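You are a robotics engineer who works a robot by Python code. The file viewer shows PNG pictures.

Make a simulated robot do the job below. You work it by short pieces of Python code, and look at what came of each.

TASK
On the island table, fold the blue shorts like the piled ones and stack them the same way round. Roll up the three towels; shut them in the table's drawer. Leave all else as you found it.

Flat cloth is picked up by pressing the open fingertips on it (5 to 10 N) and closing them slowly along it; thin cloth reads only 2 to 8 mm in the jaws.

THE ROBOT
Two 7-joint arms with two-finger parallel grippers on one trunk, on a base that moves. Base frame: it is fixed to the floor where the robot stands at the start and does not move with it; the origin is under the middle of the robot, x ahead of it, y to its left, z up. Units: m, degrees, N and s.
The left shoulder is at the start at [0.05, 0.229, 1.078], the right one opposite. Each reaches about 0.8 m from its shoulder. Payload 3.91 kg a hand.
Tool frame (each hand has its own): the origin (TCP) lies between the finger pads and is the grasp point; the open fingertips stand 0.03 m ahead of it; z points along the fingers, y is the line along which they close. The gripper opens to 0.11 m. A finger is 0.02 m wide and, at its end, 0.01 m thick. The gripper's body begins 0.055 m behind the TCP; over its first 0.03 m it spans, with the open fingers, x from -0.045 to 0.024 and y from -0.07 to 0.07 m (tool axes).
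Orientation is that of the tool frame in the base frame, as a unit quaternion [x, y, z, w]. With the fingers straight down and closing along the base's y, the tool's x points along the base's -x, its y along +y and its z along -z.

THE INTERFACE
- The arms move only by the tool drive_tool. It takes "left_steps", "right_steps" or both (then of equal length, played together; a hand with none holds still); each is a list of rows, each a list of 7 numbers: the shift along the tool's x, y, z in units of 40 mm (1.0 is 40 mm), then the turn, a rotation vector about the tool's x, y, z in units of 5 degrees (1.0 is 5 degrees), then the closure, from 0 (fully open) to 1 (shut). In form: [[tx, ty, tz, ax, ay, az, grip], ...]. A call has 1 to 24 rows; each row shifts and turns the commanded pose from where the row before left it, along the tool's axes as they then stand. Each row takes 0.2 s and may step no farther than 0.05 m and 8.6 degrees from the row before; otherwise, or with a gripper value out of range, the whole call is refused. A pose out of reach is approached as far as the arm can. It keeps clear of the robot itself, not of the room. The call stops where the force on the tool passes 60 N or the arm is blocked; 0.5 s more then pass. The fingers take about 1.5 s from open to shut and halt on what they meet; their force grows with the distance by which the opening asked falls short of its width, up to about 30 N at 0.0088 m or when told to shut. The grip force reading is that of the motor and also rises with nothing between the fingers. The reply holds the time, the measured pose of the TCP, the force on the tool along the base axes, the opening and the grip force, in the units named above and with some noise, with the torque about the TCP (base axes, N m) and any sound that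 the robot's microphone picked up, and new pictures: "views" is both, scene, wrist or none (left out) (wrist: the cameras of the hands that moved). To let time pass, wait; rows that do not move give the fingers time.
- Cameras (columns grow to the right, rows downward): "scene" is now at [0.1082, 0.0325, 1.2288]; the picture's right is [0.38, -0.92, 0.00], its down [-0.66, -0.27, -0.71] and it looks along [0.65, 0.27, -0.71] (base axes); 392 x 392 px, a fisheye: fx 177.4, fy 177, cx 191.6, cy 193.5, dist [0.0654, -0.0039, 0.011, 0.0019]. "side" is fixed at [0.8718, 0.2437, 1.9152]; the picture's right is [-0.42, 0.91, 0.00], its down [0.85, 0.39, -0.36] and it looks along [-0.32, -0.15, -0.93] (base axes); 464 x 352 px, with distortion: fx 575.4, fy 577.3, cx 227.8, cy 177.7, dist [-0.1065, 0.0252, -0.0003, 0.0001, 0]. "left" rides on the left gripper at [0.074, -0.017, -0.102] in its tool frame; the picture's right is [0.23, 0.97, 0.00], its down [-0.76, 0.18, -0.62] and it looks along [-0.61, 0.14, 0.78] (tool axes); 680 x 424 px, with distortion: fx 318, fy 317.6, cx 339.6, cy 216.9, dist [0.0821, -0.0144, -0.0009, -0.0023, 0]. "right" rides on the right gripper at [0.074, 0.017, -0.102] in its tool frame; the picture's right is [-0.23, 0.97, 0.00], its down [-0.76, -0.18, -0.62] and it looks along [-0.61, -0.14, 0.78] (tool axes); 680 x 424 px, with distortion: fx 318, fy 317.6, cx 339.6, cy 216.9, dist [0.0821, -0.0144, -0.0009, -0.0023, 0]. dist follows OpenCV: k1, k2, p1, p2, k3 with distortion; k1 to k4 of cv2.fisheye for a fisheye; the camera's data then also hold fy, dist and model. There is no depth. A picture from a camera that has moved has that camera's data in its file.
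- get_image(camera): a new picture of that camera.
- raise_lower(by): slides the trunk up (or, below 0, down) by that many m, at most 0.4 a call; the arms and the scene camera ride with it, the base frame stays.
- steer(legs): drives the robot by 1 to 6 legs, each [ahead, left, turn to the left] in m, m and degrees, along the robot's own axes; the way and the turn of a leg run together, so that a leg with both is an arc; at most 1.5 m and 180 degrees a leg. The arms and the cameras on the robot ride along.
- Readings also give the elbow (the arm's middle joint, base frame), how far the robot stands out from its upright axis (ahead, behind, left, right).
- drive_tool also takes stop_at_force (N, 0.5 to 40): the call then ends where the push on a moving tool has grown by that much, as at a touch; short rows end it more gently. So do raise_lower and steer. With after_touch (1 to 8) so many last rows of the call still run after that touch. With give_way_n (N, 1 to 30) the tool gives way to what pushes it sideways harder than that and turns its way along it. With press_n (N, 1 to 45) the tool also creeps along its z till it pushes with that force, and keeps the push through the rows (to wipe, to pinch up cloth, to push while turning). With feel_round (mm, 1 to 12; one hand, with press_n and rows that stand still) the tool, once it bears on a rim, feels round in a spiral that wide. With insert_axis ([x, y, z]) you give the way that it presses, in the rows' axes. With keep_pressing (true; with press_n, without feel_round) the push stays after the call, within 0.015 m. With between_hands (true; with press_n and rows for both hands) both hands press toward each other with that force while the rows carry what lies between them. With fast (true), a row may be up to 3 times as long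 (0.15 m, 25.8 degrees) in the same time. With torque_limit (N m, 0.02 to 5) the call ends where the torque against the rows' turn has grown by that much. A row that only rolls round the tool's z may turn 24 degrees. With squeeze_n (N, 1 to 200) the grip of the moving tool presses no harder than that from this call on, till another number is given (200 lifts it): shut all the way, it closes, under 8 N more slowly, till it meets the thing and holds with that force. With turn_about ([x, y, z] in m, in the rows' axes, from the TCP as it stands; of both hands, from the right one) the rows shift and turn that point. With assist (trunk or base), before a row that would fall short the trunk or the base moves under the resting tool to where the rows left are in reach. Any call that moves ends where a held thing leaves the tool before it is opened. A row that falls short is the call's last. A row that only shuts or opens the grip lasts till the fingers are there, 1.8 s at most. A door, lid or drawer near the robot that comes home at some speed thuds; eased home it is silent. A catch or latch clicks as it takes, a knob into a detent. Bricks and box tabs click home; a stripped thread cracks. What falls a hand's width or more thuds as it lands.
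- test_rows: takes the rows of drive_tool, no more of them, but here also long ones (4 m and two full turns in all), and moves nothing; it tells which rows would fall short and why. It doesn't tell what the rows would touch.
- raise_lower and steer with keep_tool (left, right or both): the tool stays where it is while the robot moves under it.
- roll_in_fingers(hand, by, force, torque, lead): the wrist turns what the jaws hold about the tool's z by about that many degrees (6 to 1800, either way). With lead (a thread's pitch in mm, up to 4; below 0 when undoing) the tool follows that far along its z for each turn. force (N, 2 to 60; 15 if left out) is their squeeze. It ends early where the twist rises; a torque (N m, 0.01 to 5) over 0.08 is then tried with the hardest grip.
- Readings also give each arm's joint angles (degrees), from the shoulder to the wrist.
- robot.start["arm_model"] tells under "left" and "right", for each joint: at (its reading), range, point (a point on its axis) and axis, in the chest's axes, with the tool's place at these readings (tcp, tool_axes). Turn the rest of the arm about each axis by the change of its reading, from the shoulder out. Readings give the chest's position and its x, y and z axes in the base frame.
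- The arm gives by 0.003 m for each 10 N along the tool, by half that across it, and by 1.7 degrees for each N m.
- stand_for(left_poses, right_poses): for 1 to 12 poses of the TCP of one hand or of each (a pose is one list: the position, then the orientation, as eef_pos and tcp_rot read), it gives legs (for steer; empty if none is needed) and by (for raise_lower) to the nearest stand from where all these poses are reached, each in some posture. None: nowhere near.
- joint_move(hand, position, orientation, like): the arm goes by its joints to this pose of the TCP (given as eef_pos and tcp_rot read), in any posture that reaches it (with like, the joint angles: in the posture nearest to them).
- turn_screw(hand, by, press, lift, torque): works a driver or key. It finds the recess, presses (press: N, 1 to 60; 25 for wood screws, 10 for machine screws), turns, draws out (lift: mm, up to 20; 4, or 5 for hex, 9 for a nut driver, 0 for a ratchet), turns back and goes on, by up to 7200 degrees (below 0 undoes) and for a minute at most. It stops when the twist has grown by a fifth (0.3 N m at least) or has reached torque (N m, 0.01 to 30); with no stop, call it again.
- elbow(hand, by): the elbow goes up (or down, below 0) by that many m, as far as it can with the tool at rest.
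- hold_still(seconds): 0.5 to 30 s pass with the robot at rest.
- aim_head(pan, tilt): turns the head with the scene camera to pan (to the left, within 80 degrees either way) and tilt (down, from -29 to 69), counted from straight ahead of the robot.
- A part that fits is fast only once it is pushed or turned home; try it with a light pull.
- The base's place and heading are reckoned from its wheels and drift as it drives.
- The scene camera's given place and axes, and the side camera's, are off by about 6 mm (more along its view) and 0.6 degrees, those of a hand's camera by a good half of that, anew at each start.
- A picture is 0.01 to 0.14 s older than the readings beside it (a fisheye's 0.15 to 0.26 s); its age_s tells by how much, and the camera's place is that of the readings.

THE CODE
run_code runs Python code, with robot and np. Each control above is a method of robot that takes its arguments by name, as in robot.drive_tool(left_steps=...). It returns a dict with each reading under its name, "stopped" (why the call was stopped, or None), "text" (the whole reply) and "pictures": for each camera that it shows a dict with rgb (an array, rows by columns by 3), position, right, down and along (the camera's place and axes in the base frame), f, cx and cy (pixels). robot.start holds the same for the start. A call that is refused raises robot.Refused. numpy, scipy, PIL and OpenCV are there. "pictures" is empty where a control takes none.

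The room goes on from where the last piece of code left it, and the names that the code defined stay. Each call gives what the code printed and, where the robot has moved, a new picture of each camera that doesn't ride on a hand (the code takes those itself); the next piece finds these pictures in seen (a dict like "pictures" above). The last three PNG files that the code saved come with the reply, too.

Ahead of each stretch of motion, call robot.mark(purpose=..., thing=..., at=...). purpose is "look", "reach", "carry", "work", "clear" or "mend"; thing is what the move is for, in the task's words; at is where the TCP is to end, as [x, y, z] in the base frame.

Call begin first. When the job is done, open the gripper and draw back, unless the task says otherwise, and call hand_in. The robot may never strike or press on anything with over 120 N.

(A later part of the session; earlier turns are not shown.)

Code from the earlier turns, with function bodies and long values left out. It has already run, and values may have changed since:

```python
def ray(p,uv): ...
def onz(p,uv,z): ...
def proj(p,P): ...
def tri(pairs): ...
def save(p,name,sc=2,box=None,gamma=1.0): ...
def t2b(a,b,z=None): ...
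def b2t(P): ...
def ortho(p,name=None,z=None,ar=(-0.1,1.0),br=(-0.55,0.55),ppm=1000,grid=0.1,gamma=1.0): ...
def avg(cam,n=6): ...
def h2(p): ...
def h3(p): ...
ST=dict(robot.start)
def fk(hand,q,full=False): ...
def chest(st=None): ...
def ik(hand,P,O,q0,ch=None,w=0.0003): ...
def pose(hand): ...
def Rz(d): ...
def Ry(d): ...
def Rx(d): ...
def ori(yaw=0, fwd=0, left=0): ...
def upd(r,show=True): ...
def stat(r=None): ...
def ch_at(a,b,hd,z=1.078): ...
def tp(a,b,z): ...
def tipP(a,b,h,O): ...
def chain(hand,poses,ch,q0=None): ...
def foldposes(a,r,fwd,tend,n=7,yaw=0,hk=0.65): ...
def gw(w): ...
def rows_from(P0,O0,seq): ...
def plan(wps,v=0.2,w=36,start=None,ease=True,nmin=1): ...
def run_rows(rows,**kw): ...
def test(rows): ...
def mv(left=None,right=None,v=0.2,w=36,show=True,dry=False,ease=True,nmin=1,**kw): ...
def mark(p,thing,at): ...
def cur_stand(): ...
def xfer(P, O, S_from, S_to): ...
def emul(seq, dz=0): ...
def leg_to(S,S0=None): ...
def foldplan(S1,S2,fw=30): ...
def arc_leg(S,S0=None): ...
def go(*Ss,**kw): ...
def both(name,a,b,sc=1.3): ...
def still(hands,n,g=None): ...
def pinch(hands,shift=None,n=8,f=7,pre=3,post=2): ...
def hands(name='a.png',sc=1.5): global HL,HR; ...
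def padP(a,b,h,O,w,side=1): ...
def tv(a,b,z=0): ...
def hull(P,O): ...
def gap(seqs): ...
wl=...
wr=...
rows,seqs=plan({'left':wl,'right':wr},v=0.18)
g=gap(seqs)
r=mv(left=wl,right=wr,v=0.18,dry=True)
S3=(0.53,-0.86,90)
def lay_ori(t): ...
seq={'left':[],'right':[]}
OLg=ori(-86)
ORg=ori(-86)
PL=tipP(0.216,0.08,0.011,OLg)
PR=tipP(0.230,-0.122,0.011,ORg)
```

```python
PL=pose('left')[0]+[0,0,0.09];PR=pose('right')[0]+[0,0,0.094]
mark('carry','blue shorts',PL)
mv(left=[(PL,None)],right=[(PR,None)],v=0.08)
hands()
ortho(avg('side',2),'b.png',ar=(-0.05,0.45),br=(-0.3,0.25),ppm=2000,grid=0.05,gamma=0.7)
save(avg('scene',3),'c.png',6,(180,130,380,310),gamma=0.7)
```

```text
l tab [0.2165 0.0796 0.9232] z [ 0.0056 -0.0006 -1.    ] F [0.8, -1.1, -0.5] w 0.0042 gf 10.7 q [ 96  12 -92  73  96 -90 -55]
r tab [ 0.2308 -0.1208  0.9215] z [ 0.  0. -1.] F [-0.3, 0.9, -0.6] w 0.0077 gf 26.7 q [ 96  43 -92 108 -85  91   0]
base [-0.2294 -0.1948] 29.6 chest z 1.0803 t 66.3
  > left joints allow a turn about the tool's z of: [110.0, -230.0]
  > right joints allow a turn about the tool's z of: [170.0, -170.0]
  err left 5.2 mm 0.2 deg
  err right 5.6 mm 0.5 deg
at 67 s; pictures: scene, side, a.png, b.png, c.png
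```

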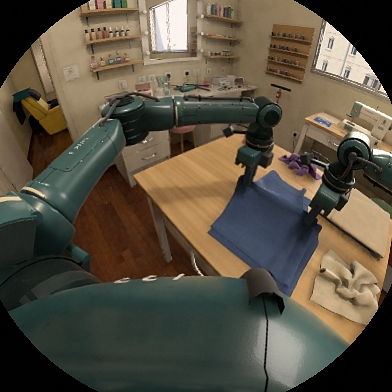

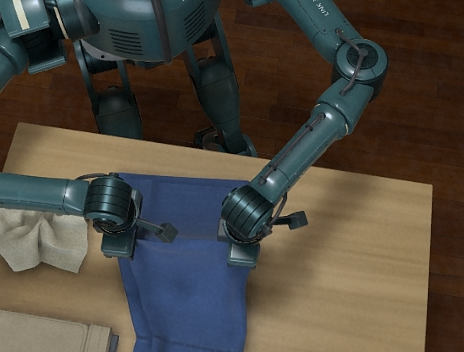

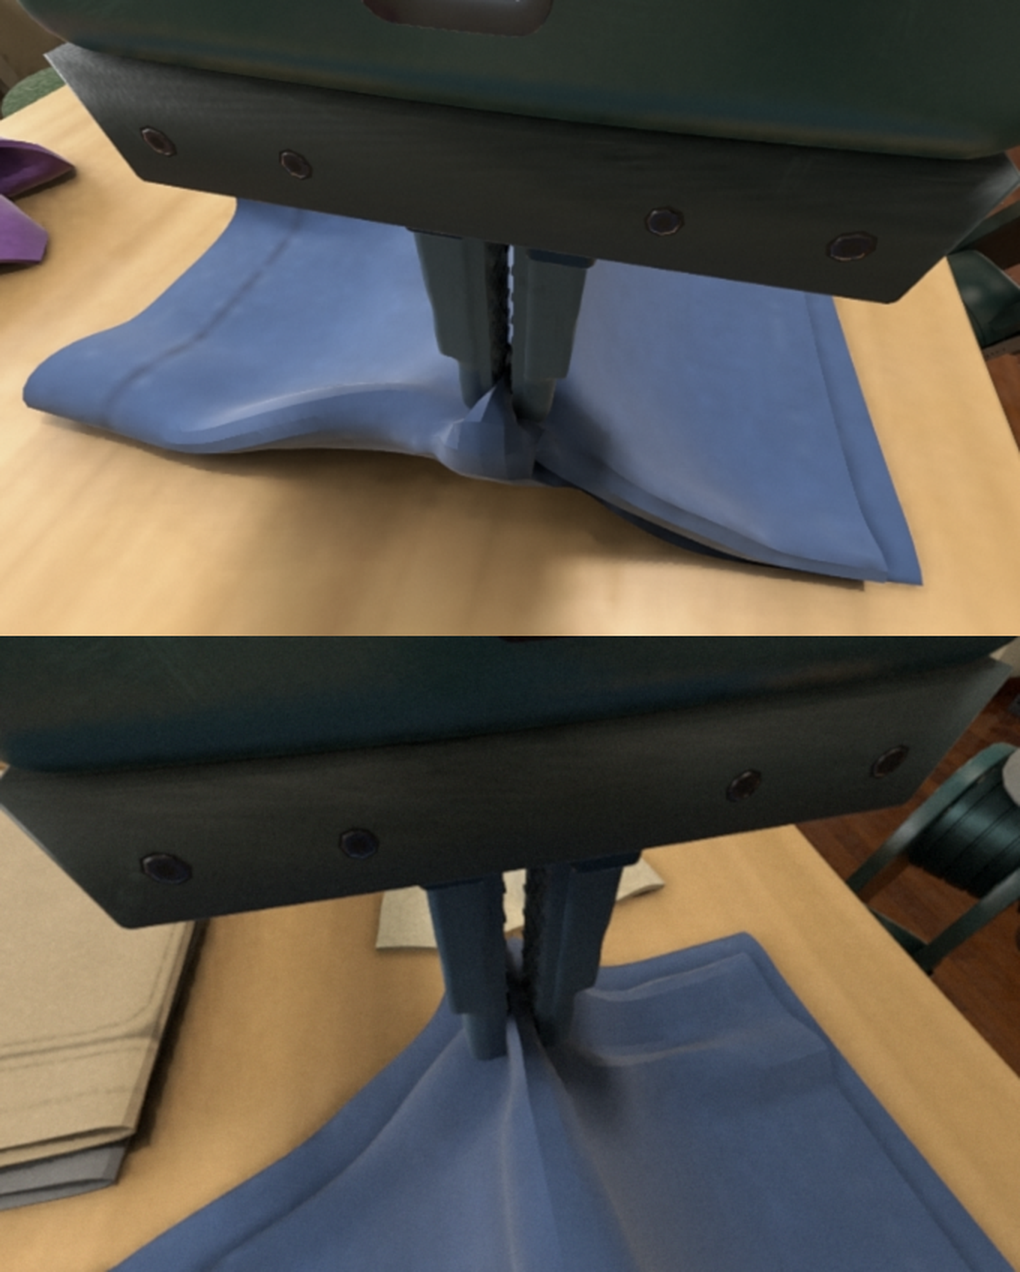

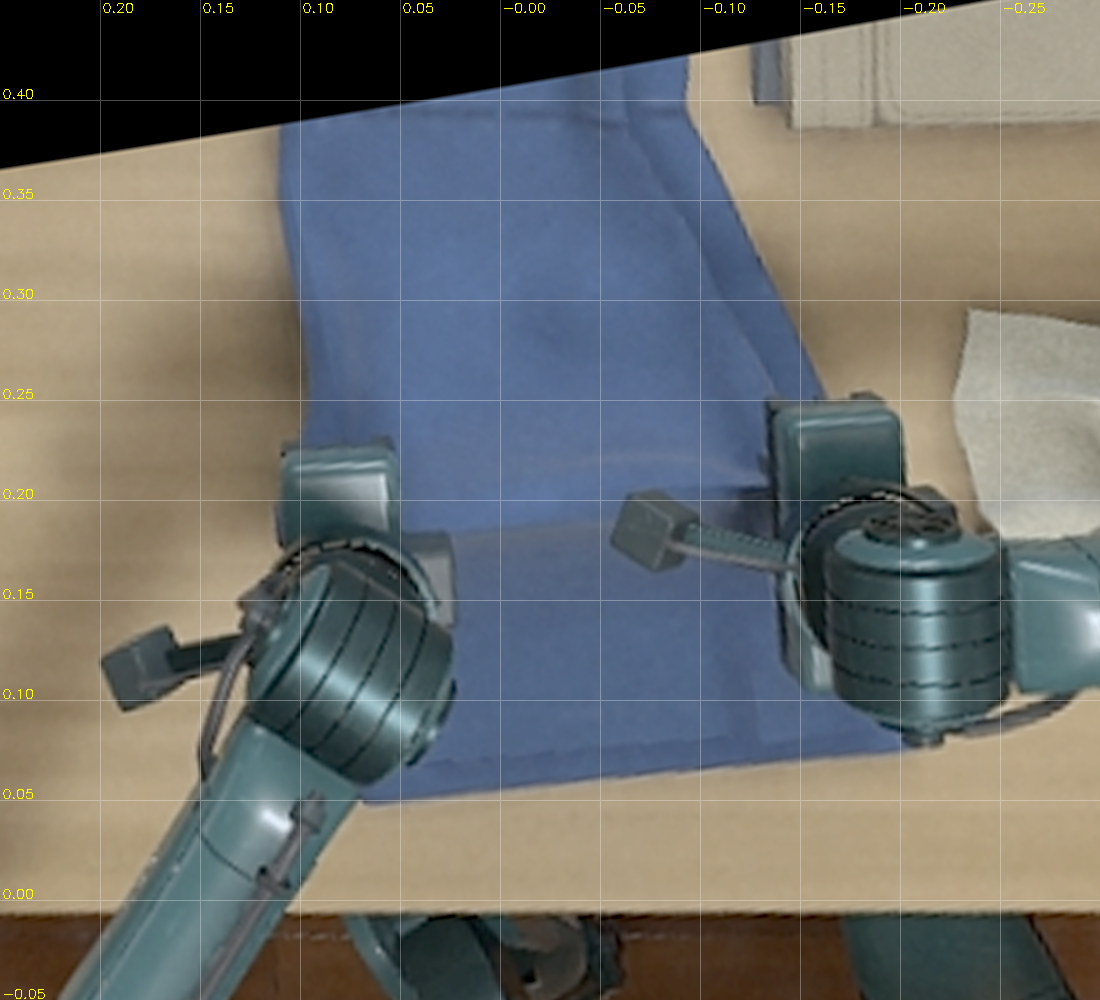

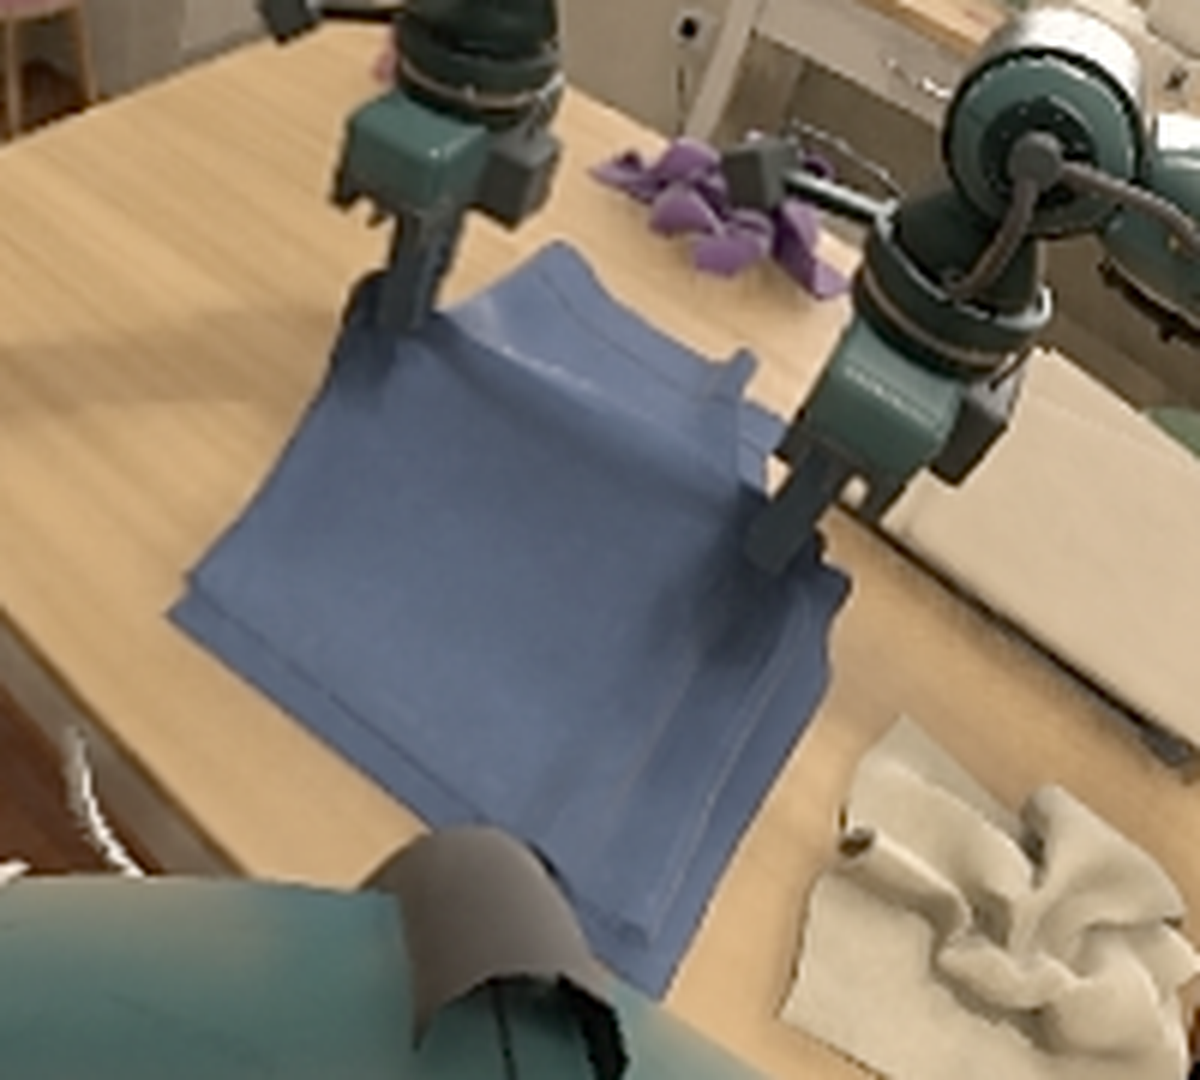

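```python
HW=np.linalg.norm((pose('left')[0]-pose('right')[0])[:2])/2;print(HW)
S3=(0.52,-0.86,90)
O=ori(0,0,15)
cl=xfer(tipP(0.52-HW,-0.39,0.35,O),O,S3,cur_stand());cr=xfer(tipP(0.52+HW,-0.39,0.35,O),O,S3,cur_stand())
wl=[(pose('left')[0]+[0,0,0.16],None),cl];wr=[(pose('right')[0]+[0,0,0.162],None),cr]
rows,seqs=plan({'left':wl,'right':wr},v=0.12)
print([round(float(np.linalg.norm((a[0]+.03*a[1][:,2])-(b[0]+.03*b[1][:,2]))),3) for a,b in zip(seqs['left'],seqs['right'])])
r=mv(left=wl,right=wr,v=0.12,w=25,dry=True)
if 'every row' in r['text']:
    mark('carry','blue shorts',cl[0])
    mv(left=wl,right=wr,v=0.12,w=25)
    save(avg('scene',3),'a.png',3,gamma=0.7)
    mark('look','way round the table',pose('right')[0])
    r=robot.aim_head(pan=-70,tilt=45);upd(r,False)
    sc3=avg('scene',3);save(sc3,'b.png',3,gamma=0.7)
    ortho(sc3,'c.png',z=0.0,ar=(-1.4,2.0),br=(-2.4,0.2),ppm=350,grid=0.2,gamma=0.6)
```

```text
0.1004760916835443
[0.201, 0.201, 0.201, 0.201, 0.201, 0.201, 0.201, 0.201, 0.199, 0.197, 0.196, 0.196, 0.199, 0.201]
14 rows: every row is in reach
l tab [0.1229 0.1205 1.1797] z [ 0.2251  0.1293 -0.9657] F [2.2, -1.6, -0.8] w 0.0038 gf 10.4 q [ 127   26  -87   85  109 -104  -28]
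r tab [ 0.2216 -0.0538  1.1795] z [ 0.2208  0.1325 -0.9663] F [-2.6, 1.4, -1.8] w 0.0074 gf 26.0 q [128  26 -89  85 -70 102 -29]
base [-0.2294 -0.1948] 29.6 chest z 1.0776 t 73.6
  > left joints allow a turn about the tool's z of: [140.0, -220.0]
  > right joints allow a turn about the tool's z of: [220.0, -140.0]
  err left 0.8 mm 0.3 deg
  err right 0.7 mm 0.4 deg
at 76 s; pictures: scene, side, a.png, b.png, c.png
```

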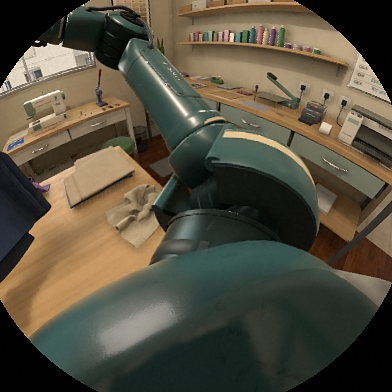

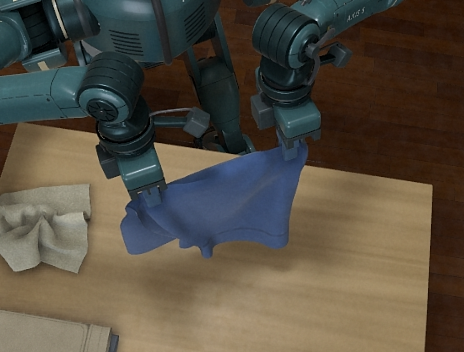

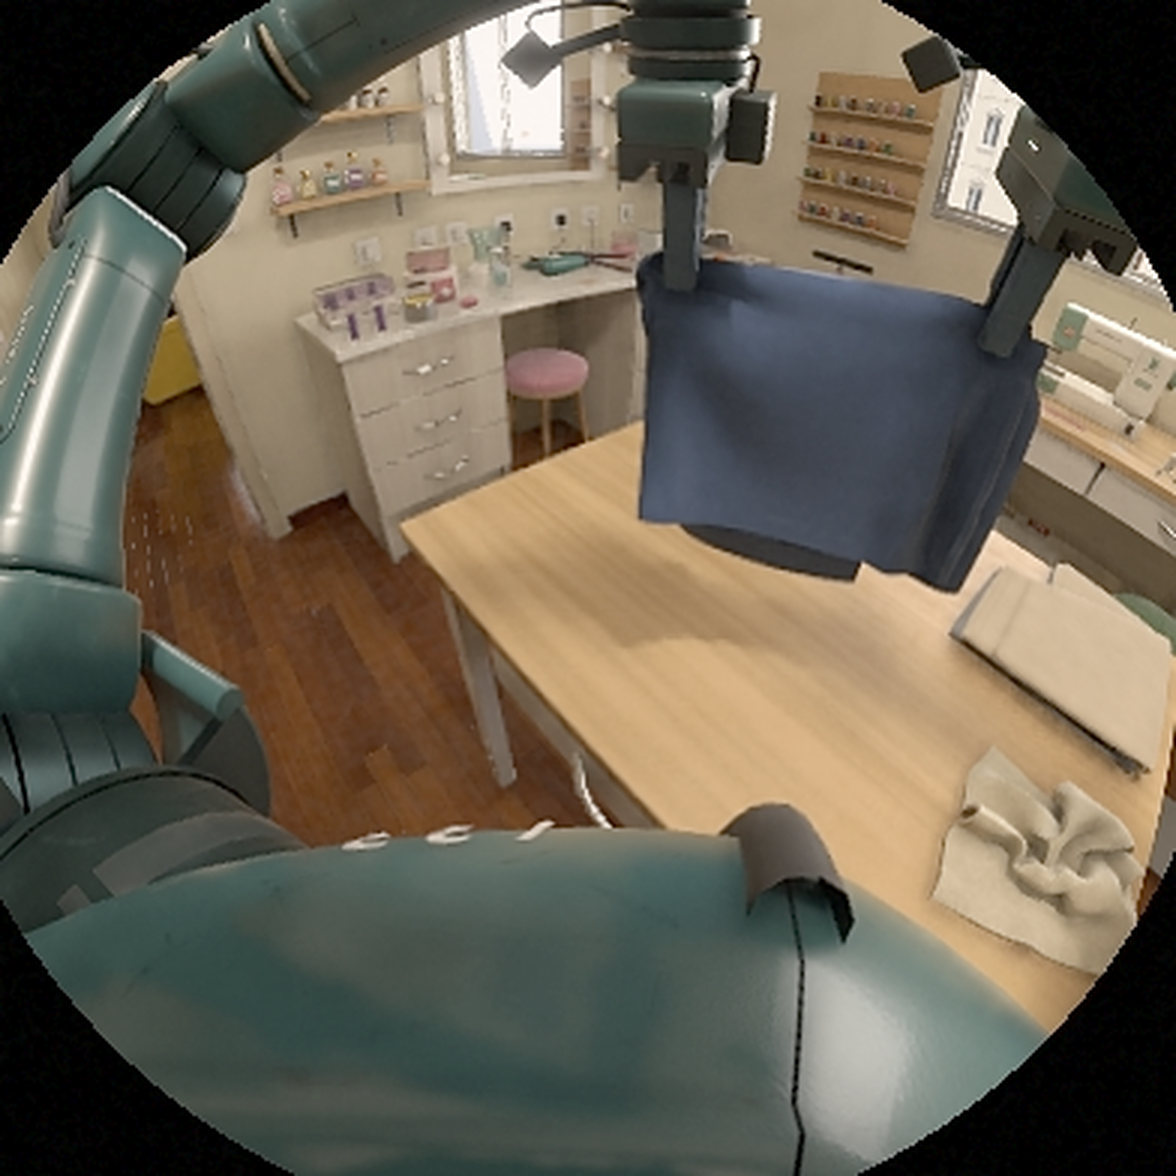

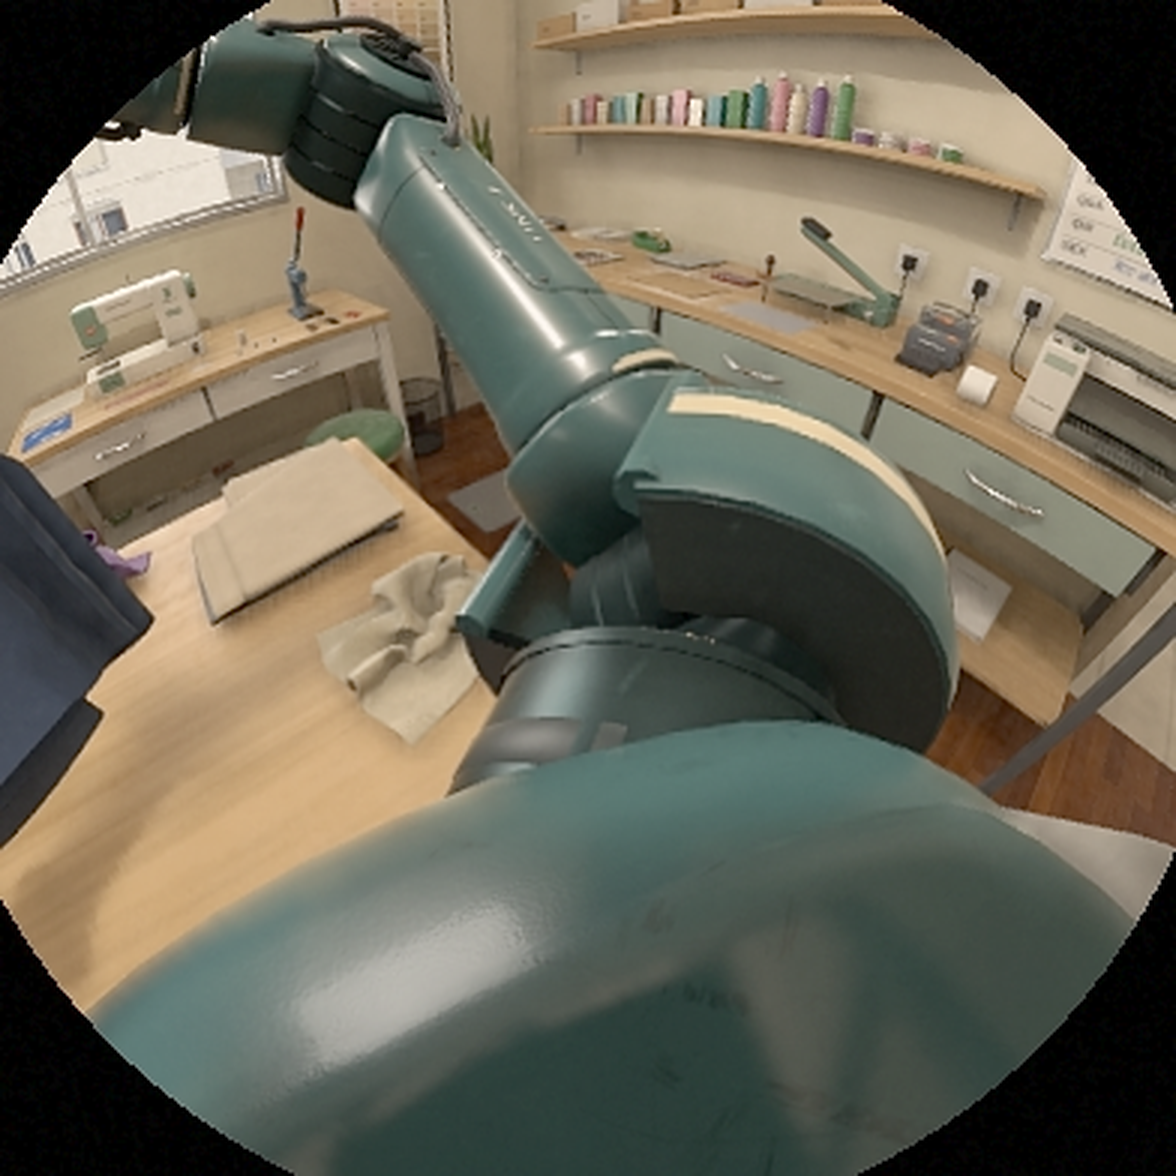

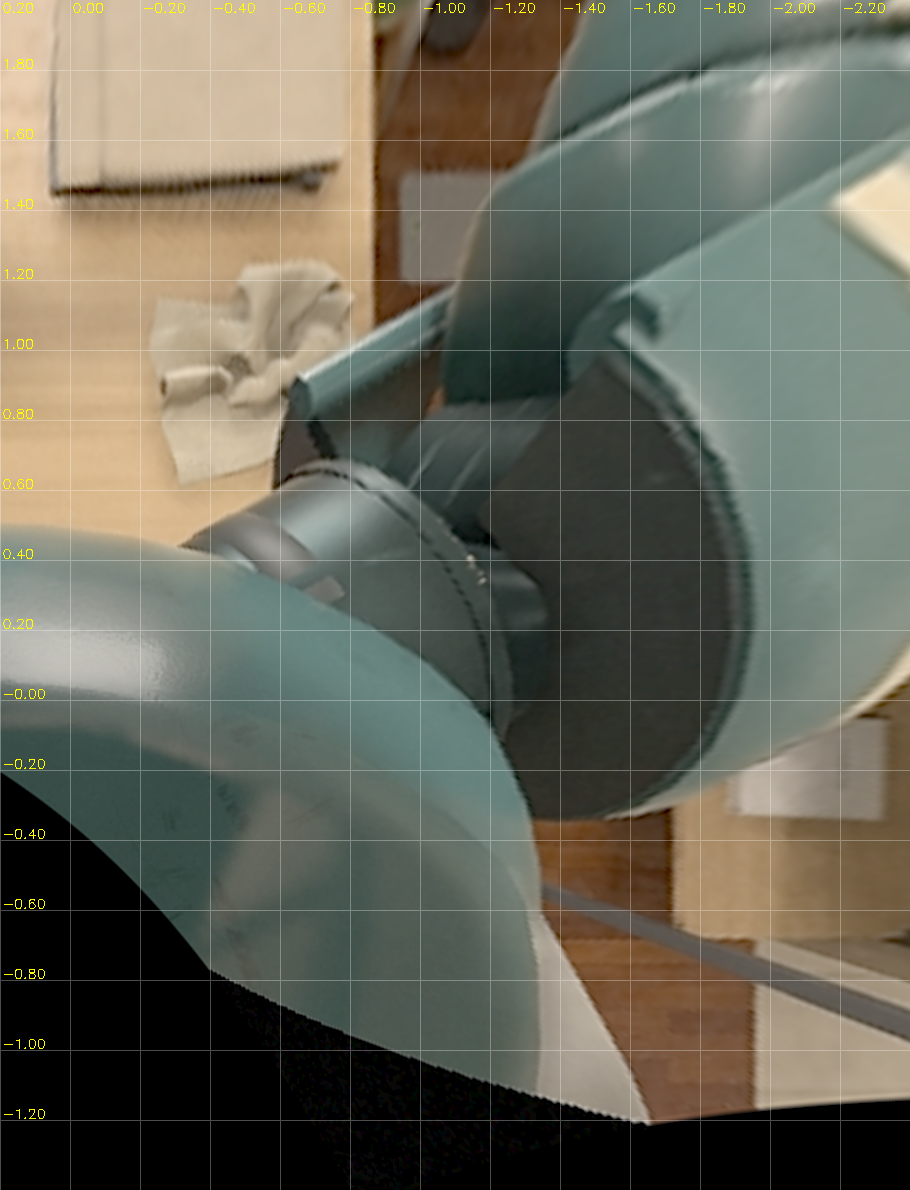

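```python
Sa=(-0.33,-0.29,32)
mark('carry','blue shorts',xfer(*pose('left'),cur_stand(),Sa)[0])
r=go(Sa)
sc4=avg('scene',4)
save(np.hstack([sc3['rgb'][150:340,270:392],sc4['rgb'][150:340,270:392]]),'a.png',6,gamma=0.7)
ortho(sc4,'c.png',z=0.0,ar=(-1.4,2.0),br=(-2.4,0.2),ppm=350,grid=0.2,gamma=0.6)
print(b2t(sc3['position']),b2t(sc4['position']))
```

```text
legs [[-0.135 -0.03   2.4  ]]
l tab [0.008  0.039  1.1795] z [ 0.2171  0.1402 -0.966 ] F [2.1, -1.2, -0.8] w 0.0038 gf 10.1 q [ 126   26  -87   85  109 -104  -28]
r tab [ 0.114  -0.131   1.1792] z [ 0.216   0.1407 -0.9662] F [-2.5, 1.4, -1.5] w 0.0074 gf 26.8 q [128  26 -89  85 -70 102 -29]
base [-0.3279 -0.2838] 31.9 chest z 1.0777 t 77.3
[-0.1366 -0.2331  1.2288] [-0.2365 -0.3247  1.2288]
at 77 s; pictures: scene, side, a.png, c.png
```

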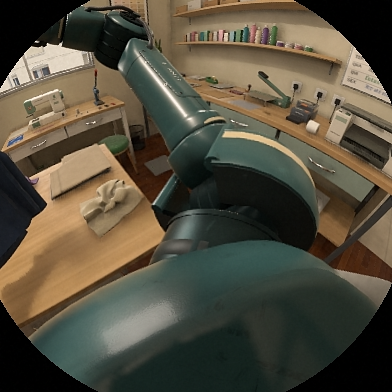

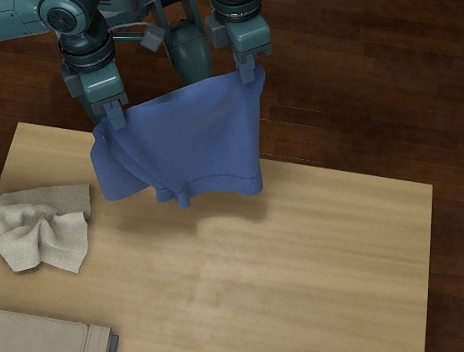

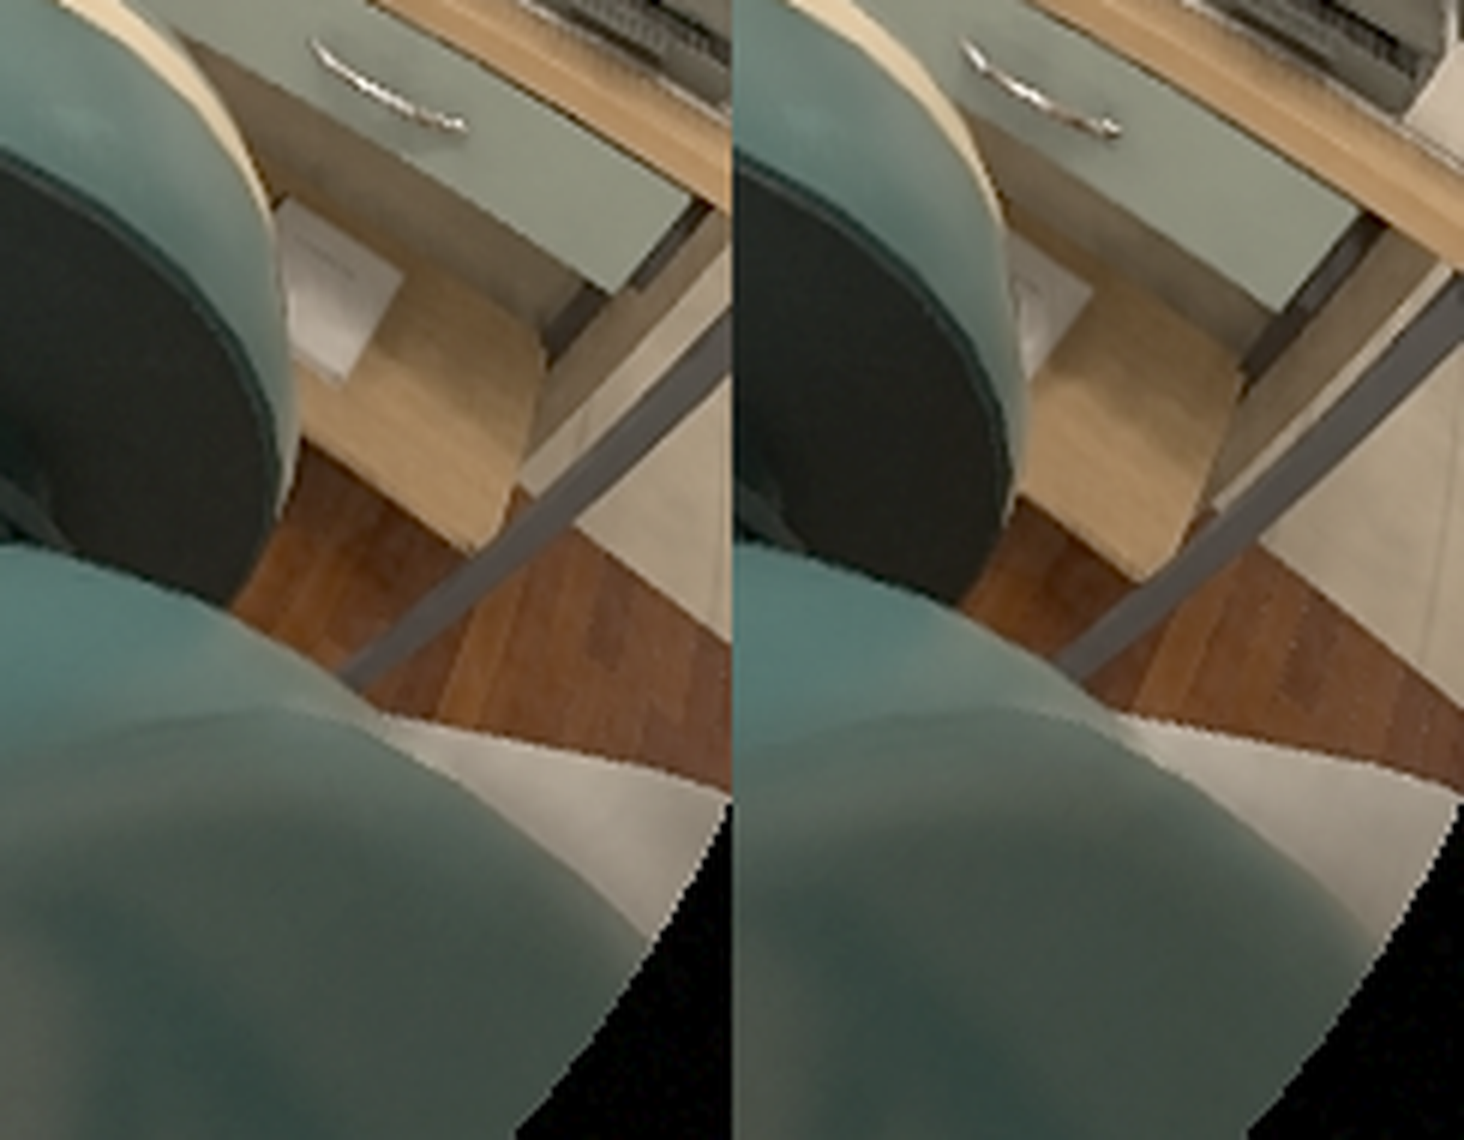

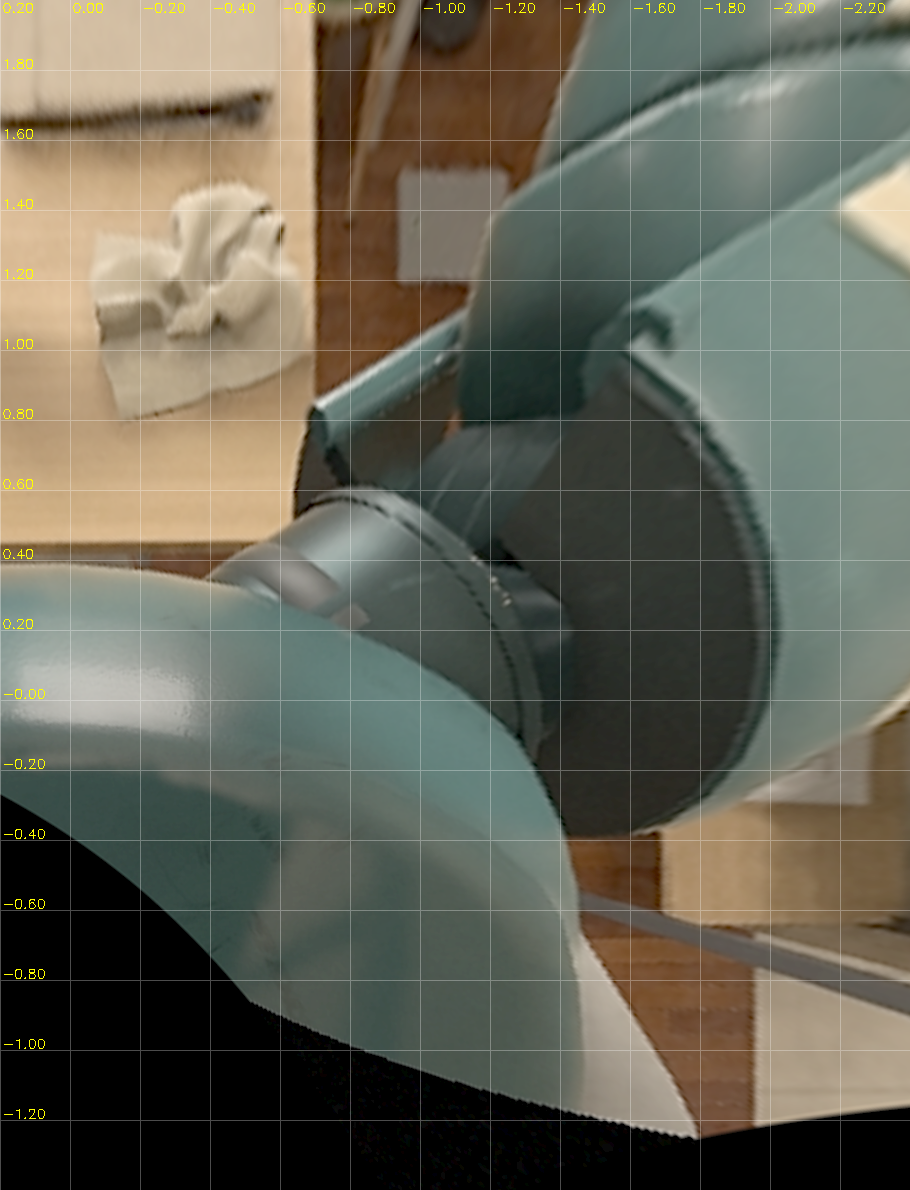

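```python
f=lambda x,y,k=0:(270+(x-732*k)/6-.42,150+y/6-.42)
for a,b in[((316,45),(966,42)),((465,125),(1118,130)),((610,294),(1283,313)),((475,550),(1143,582))]:
    P,e=tri([(sc3,f(*a)),(sc4,f(*b,1))]);print(b2t(P),np.array(e))
print(ST['stands out'])
ortho(sc4,'a.png',z=0.9,ar=(-1.0,2.0),br=(-2.2,0.2),ppm=350,grid=0.2,gamma=0.7)
ortho(sc3,'b.png',z=0.9,ar=(-1.0,2.0),br=(-2.2,0.2),ppm=350,grid=0.2,gamma=0.7)
```

```text
[-0.0515 -1.2699  0.781 ] [0.0003 0.0003]
[-0.2075 -1.2546  0.7916] [0.0009 0.0009]
[-0.4284 -1.3532  0.6816] [0.0002 0.0002]
[-0.504  -1.3076  0.3532] [0.0019 0.0019]
[0.5, 0.3, 0.41, 0.41]
at 77 s; pictures: a.png, b.png
```

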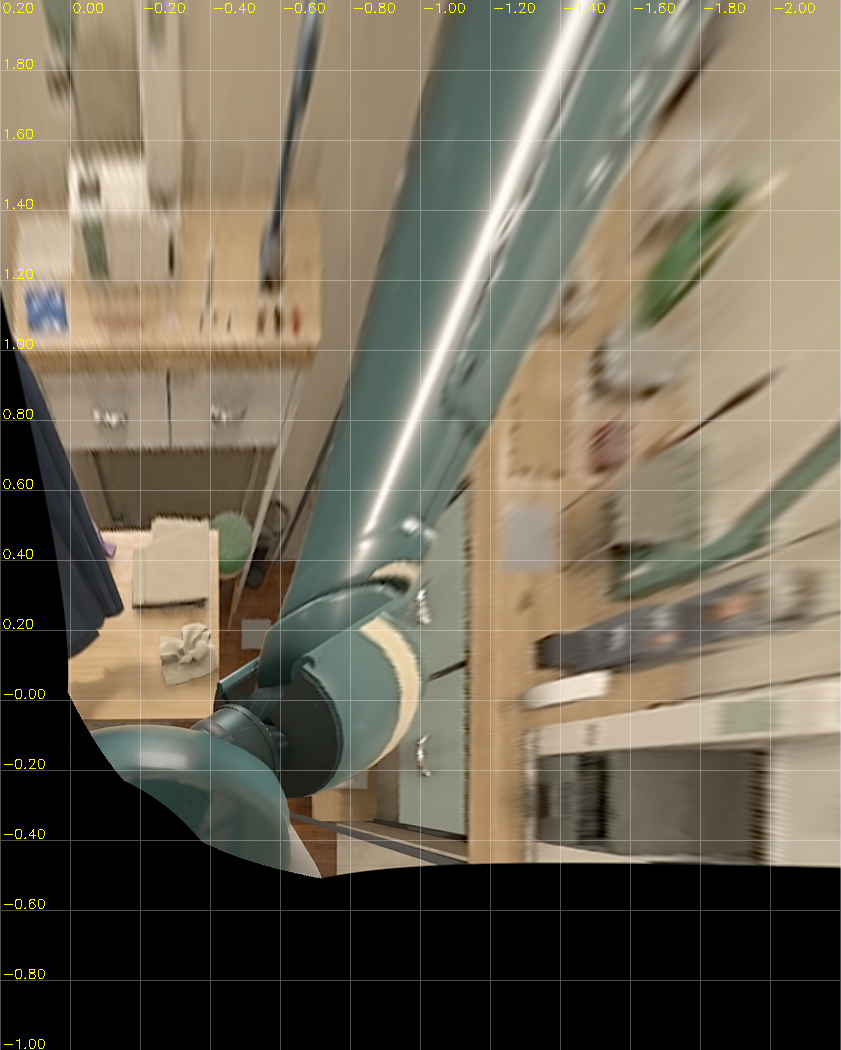

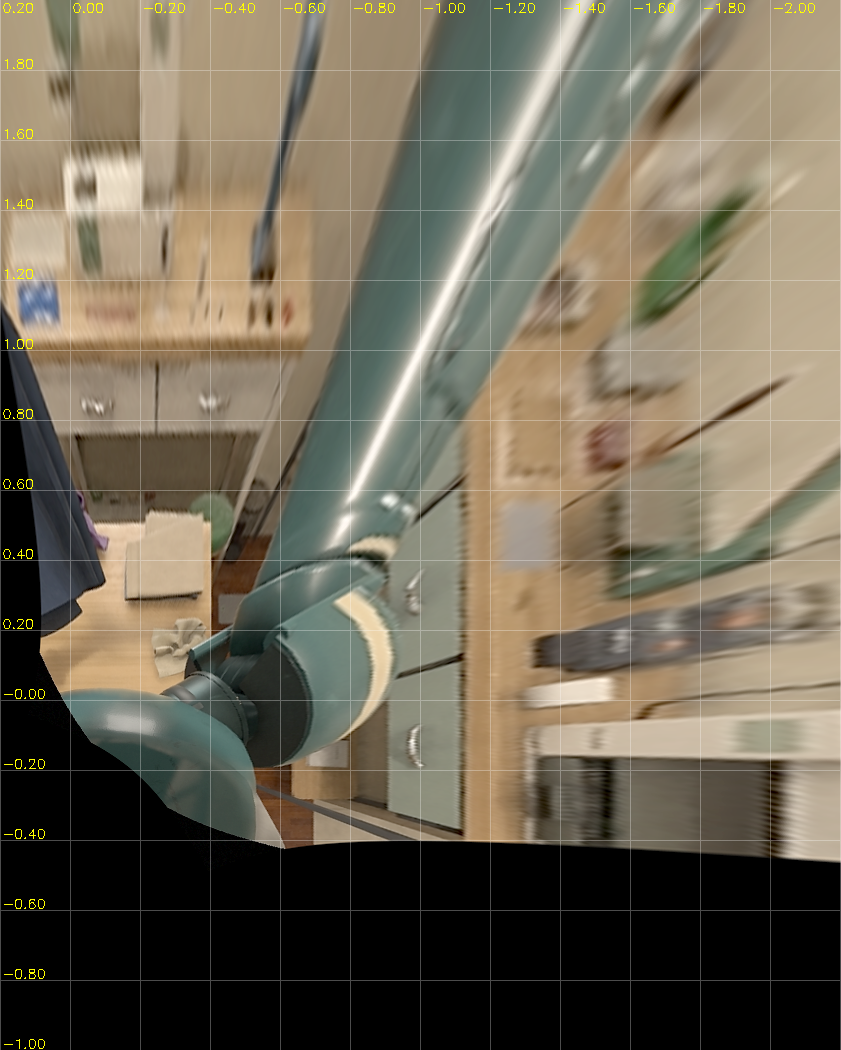

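```python
for bb in(-0.78,-0.81,-0.83):
  for te in (45,60):
    S3=(0.52,bb,90)
    seq={'left':[],'right':[]}
    for (b,h,t) in[(-0.12,0.31,30),(-0.25,0.17,40),(-0.39,0.05,te),(-0.42,0.08,te)]:
        O=ori(0,0,t)
        seq['left'].append((tipP(0.415,b,h,O),O,S3));seq['right'].append((tipP(0.616,b,h,O),O,S3))
    print(bb,te,emul(seq))
```

```text
-0.78 45 left hand would fall short: row 4 (row 4: joint 4 at its end (1 is at the shoulder); short by 0.033 m and 0.0 degrees; the last pose is in reach with the trunk moved by 0.1 m; with assist the robot looks for a place from which the rows are in reach)
right hand would fall short: row 4 (row 4: joint 4 at its end (1 is at the shoulder); short by 0.022 m and 0.0 degrees; the last pose is in reach with the trunk moved by 0.05 m; with assist the robot looks for a place from which the rows are in reach)
-0.78 60 left hand would fall short: row 4 (row 4: joint 4 at its end (1 is at the shoulder); short by 0.042 m and 0.0 degrees; the last pose is in reach with the trunk moved by 0.1 m; with assist the robot looks for a place from which the rows are in reach)
right hand would fall short: row 4 (row 4: joint 4 at its end (1 is at the shoulder); short by 0.032 m and 0.0 degrees; the last pose is in reach with the trunk moved by 0.05 m; with assist the robot looks for a place from which the rows are in reach)
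-0.81 45 every row is in reach
-0.81 60 left hand would fall short: row 4 (row 4: joint 4 at its end (1 is at the shoulder); short by 0.017 m and 0.0 degrees; the last pose is in reach with the trunk moved by 0.05 m; with assist the robot looks for a place from which the rows are in reach)
right hand would fall short: row 4 (row 4: joint 4 at its end (1 is at the shoulder); short by 0.006 m and 0.0 degrees; the last pose is in reach with the trunk moved by 0.05 m; with assist the robot looks for a place from which the rows are in reach)
-0.83 45 every row is in reach
-0.83 60 every row is in reach
at 80 s; pictures: scene, side
```

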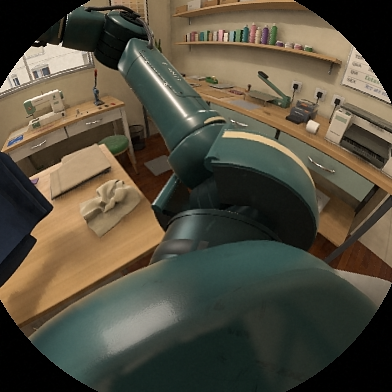

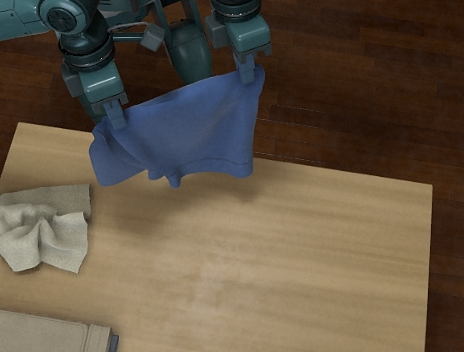

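```python
S3=(0.52,-0.80,90)
mark('carry','blue shorts',xfer(*pose('left'),cur_stand(),S3)[0])
r=robot.aim_head(pan=0,tilt=42);upd(r,False)
r=go((-0.31,-0.56,45),(-0.12,-0.75,70),(0.15,-0.785,90),S3)
print(ST['stands out'])
sc5=avg('scene',3);save(sc5,'a.png',3,gamma=0.7)
hands('b.png')
```

```text
legs [[-0.158 -0.228 13.1  ]
 [-0.059 -0.264 25.   ]
 [ 0.012 -0.273 20.   ]
 [-0.015 -0.37   0.   ]]
l tab [ 0.4309 -0.3551  1.1795] z [-0.0058  0.2584 -0.966 ] F [1.4, 1.1, -0.8] w 0.0038 gf 9.5 q [ 127   26  -87   85  109 -104  -28]
r tab [ 0.6312 -0.3522  1.1794] z [-0.0073  0.2568 -0.9664] F [-1.8, -1.5, -1.3] w 0.0074 gf 26.0 q [128  26 -89  85 -70 102 -29]
base [ 0.5366 -0.8143] 90.5 chest z 1.0778 t 93.3
[0.5, 0.3, 0.41, 0.41]
at 94 s; pictures: scene, side, a.png, b.png
```

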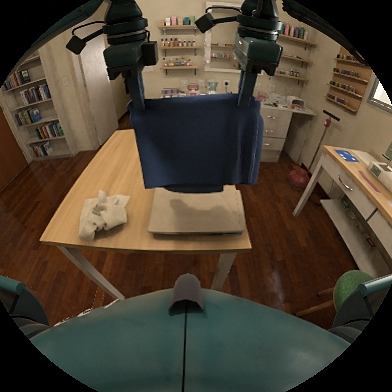

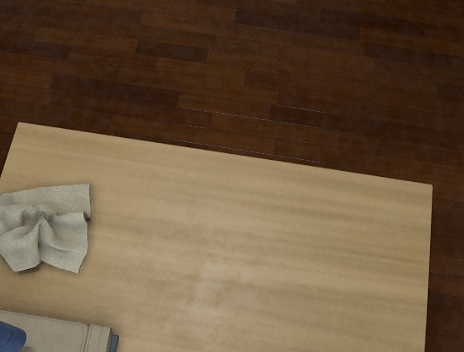

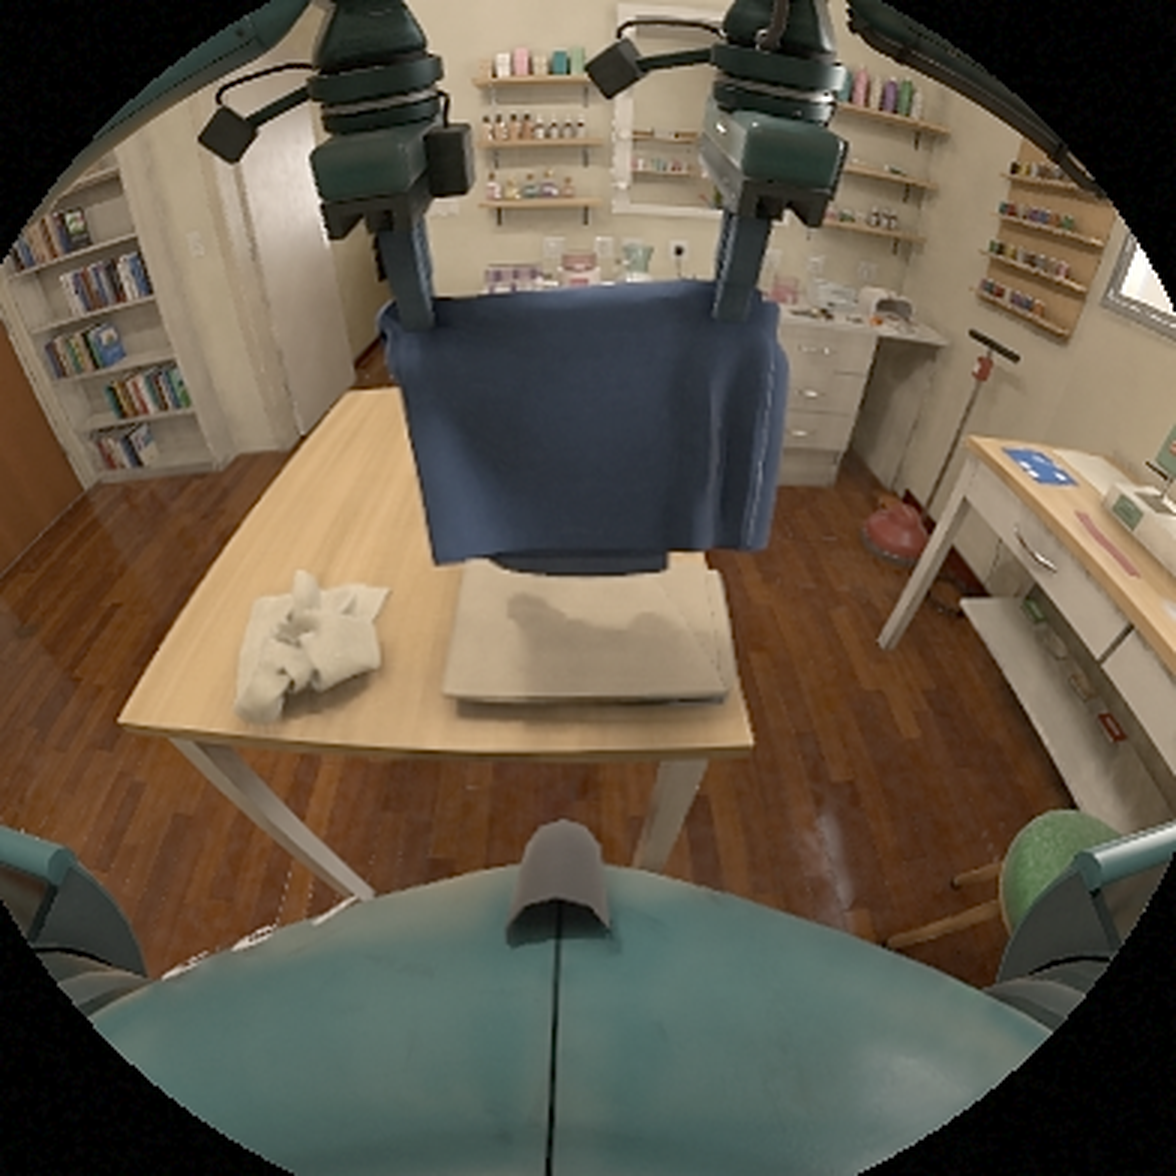

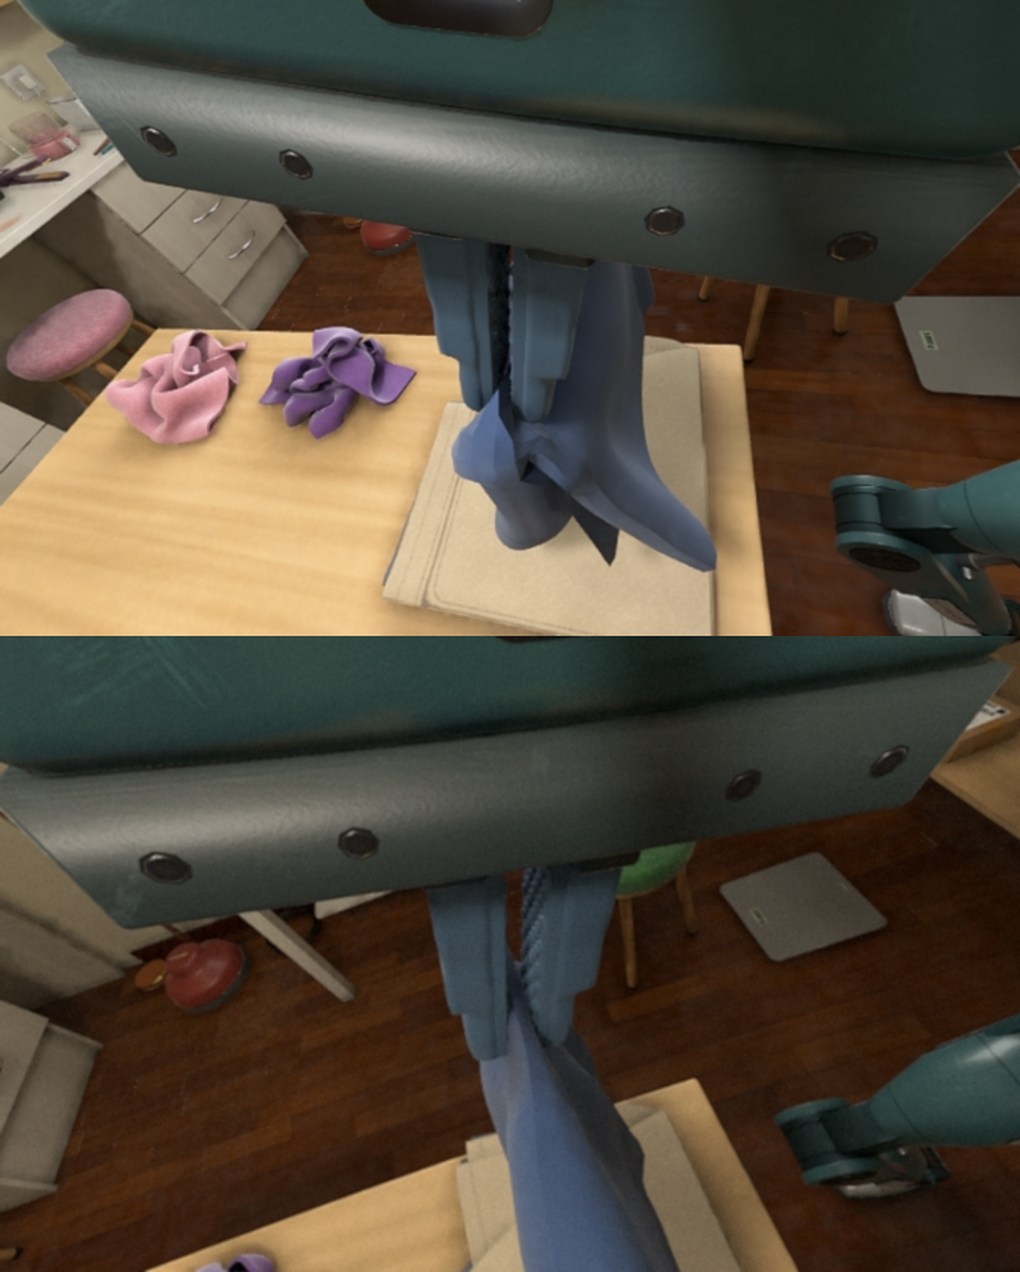

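```python
r=robot.hold_still(seconds=3);upd(r,False)
sc5=avg('scene',3);hands('x.png')
ortho(sc5,'a.png',z=0.825,ar=(-0.05,0.75),br=(-0.55,0.1),ppm=1400,grid=0.05,gamma=0.8)
ortho(HL,'b.png',z=0.825,ar=(0.3,0.75),br=(-0.55,0.0),ppm=1800,grid=0.05,gamma=0.9)
save(HL['rgb'][::-1,::-1],'c.png',4,(220,140,560,424),gamma=0.8)
```

```text
at 97 s; pictures: scene, side, a.png, b.png, c.png
```

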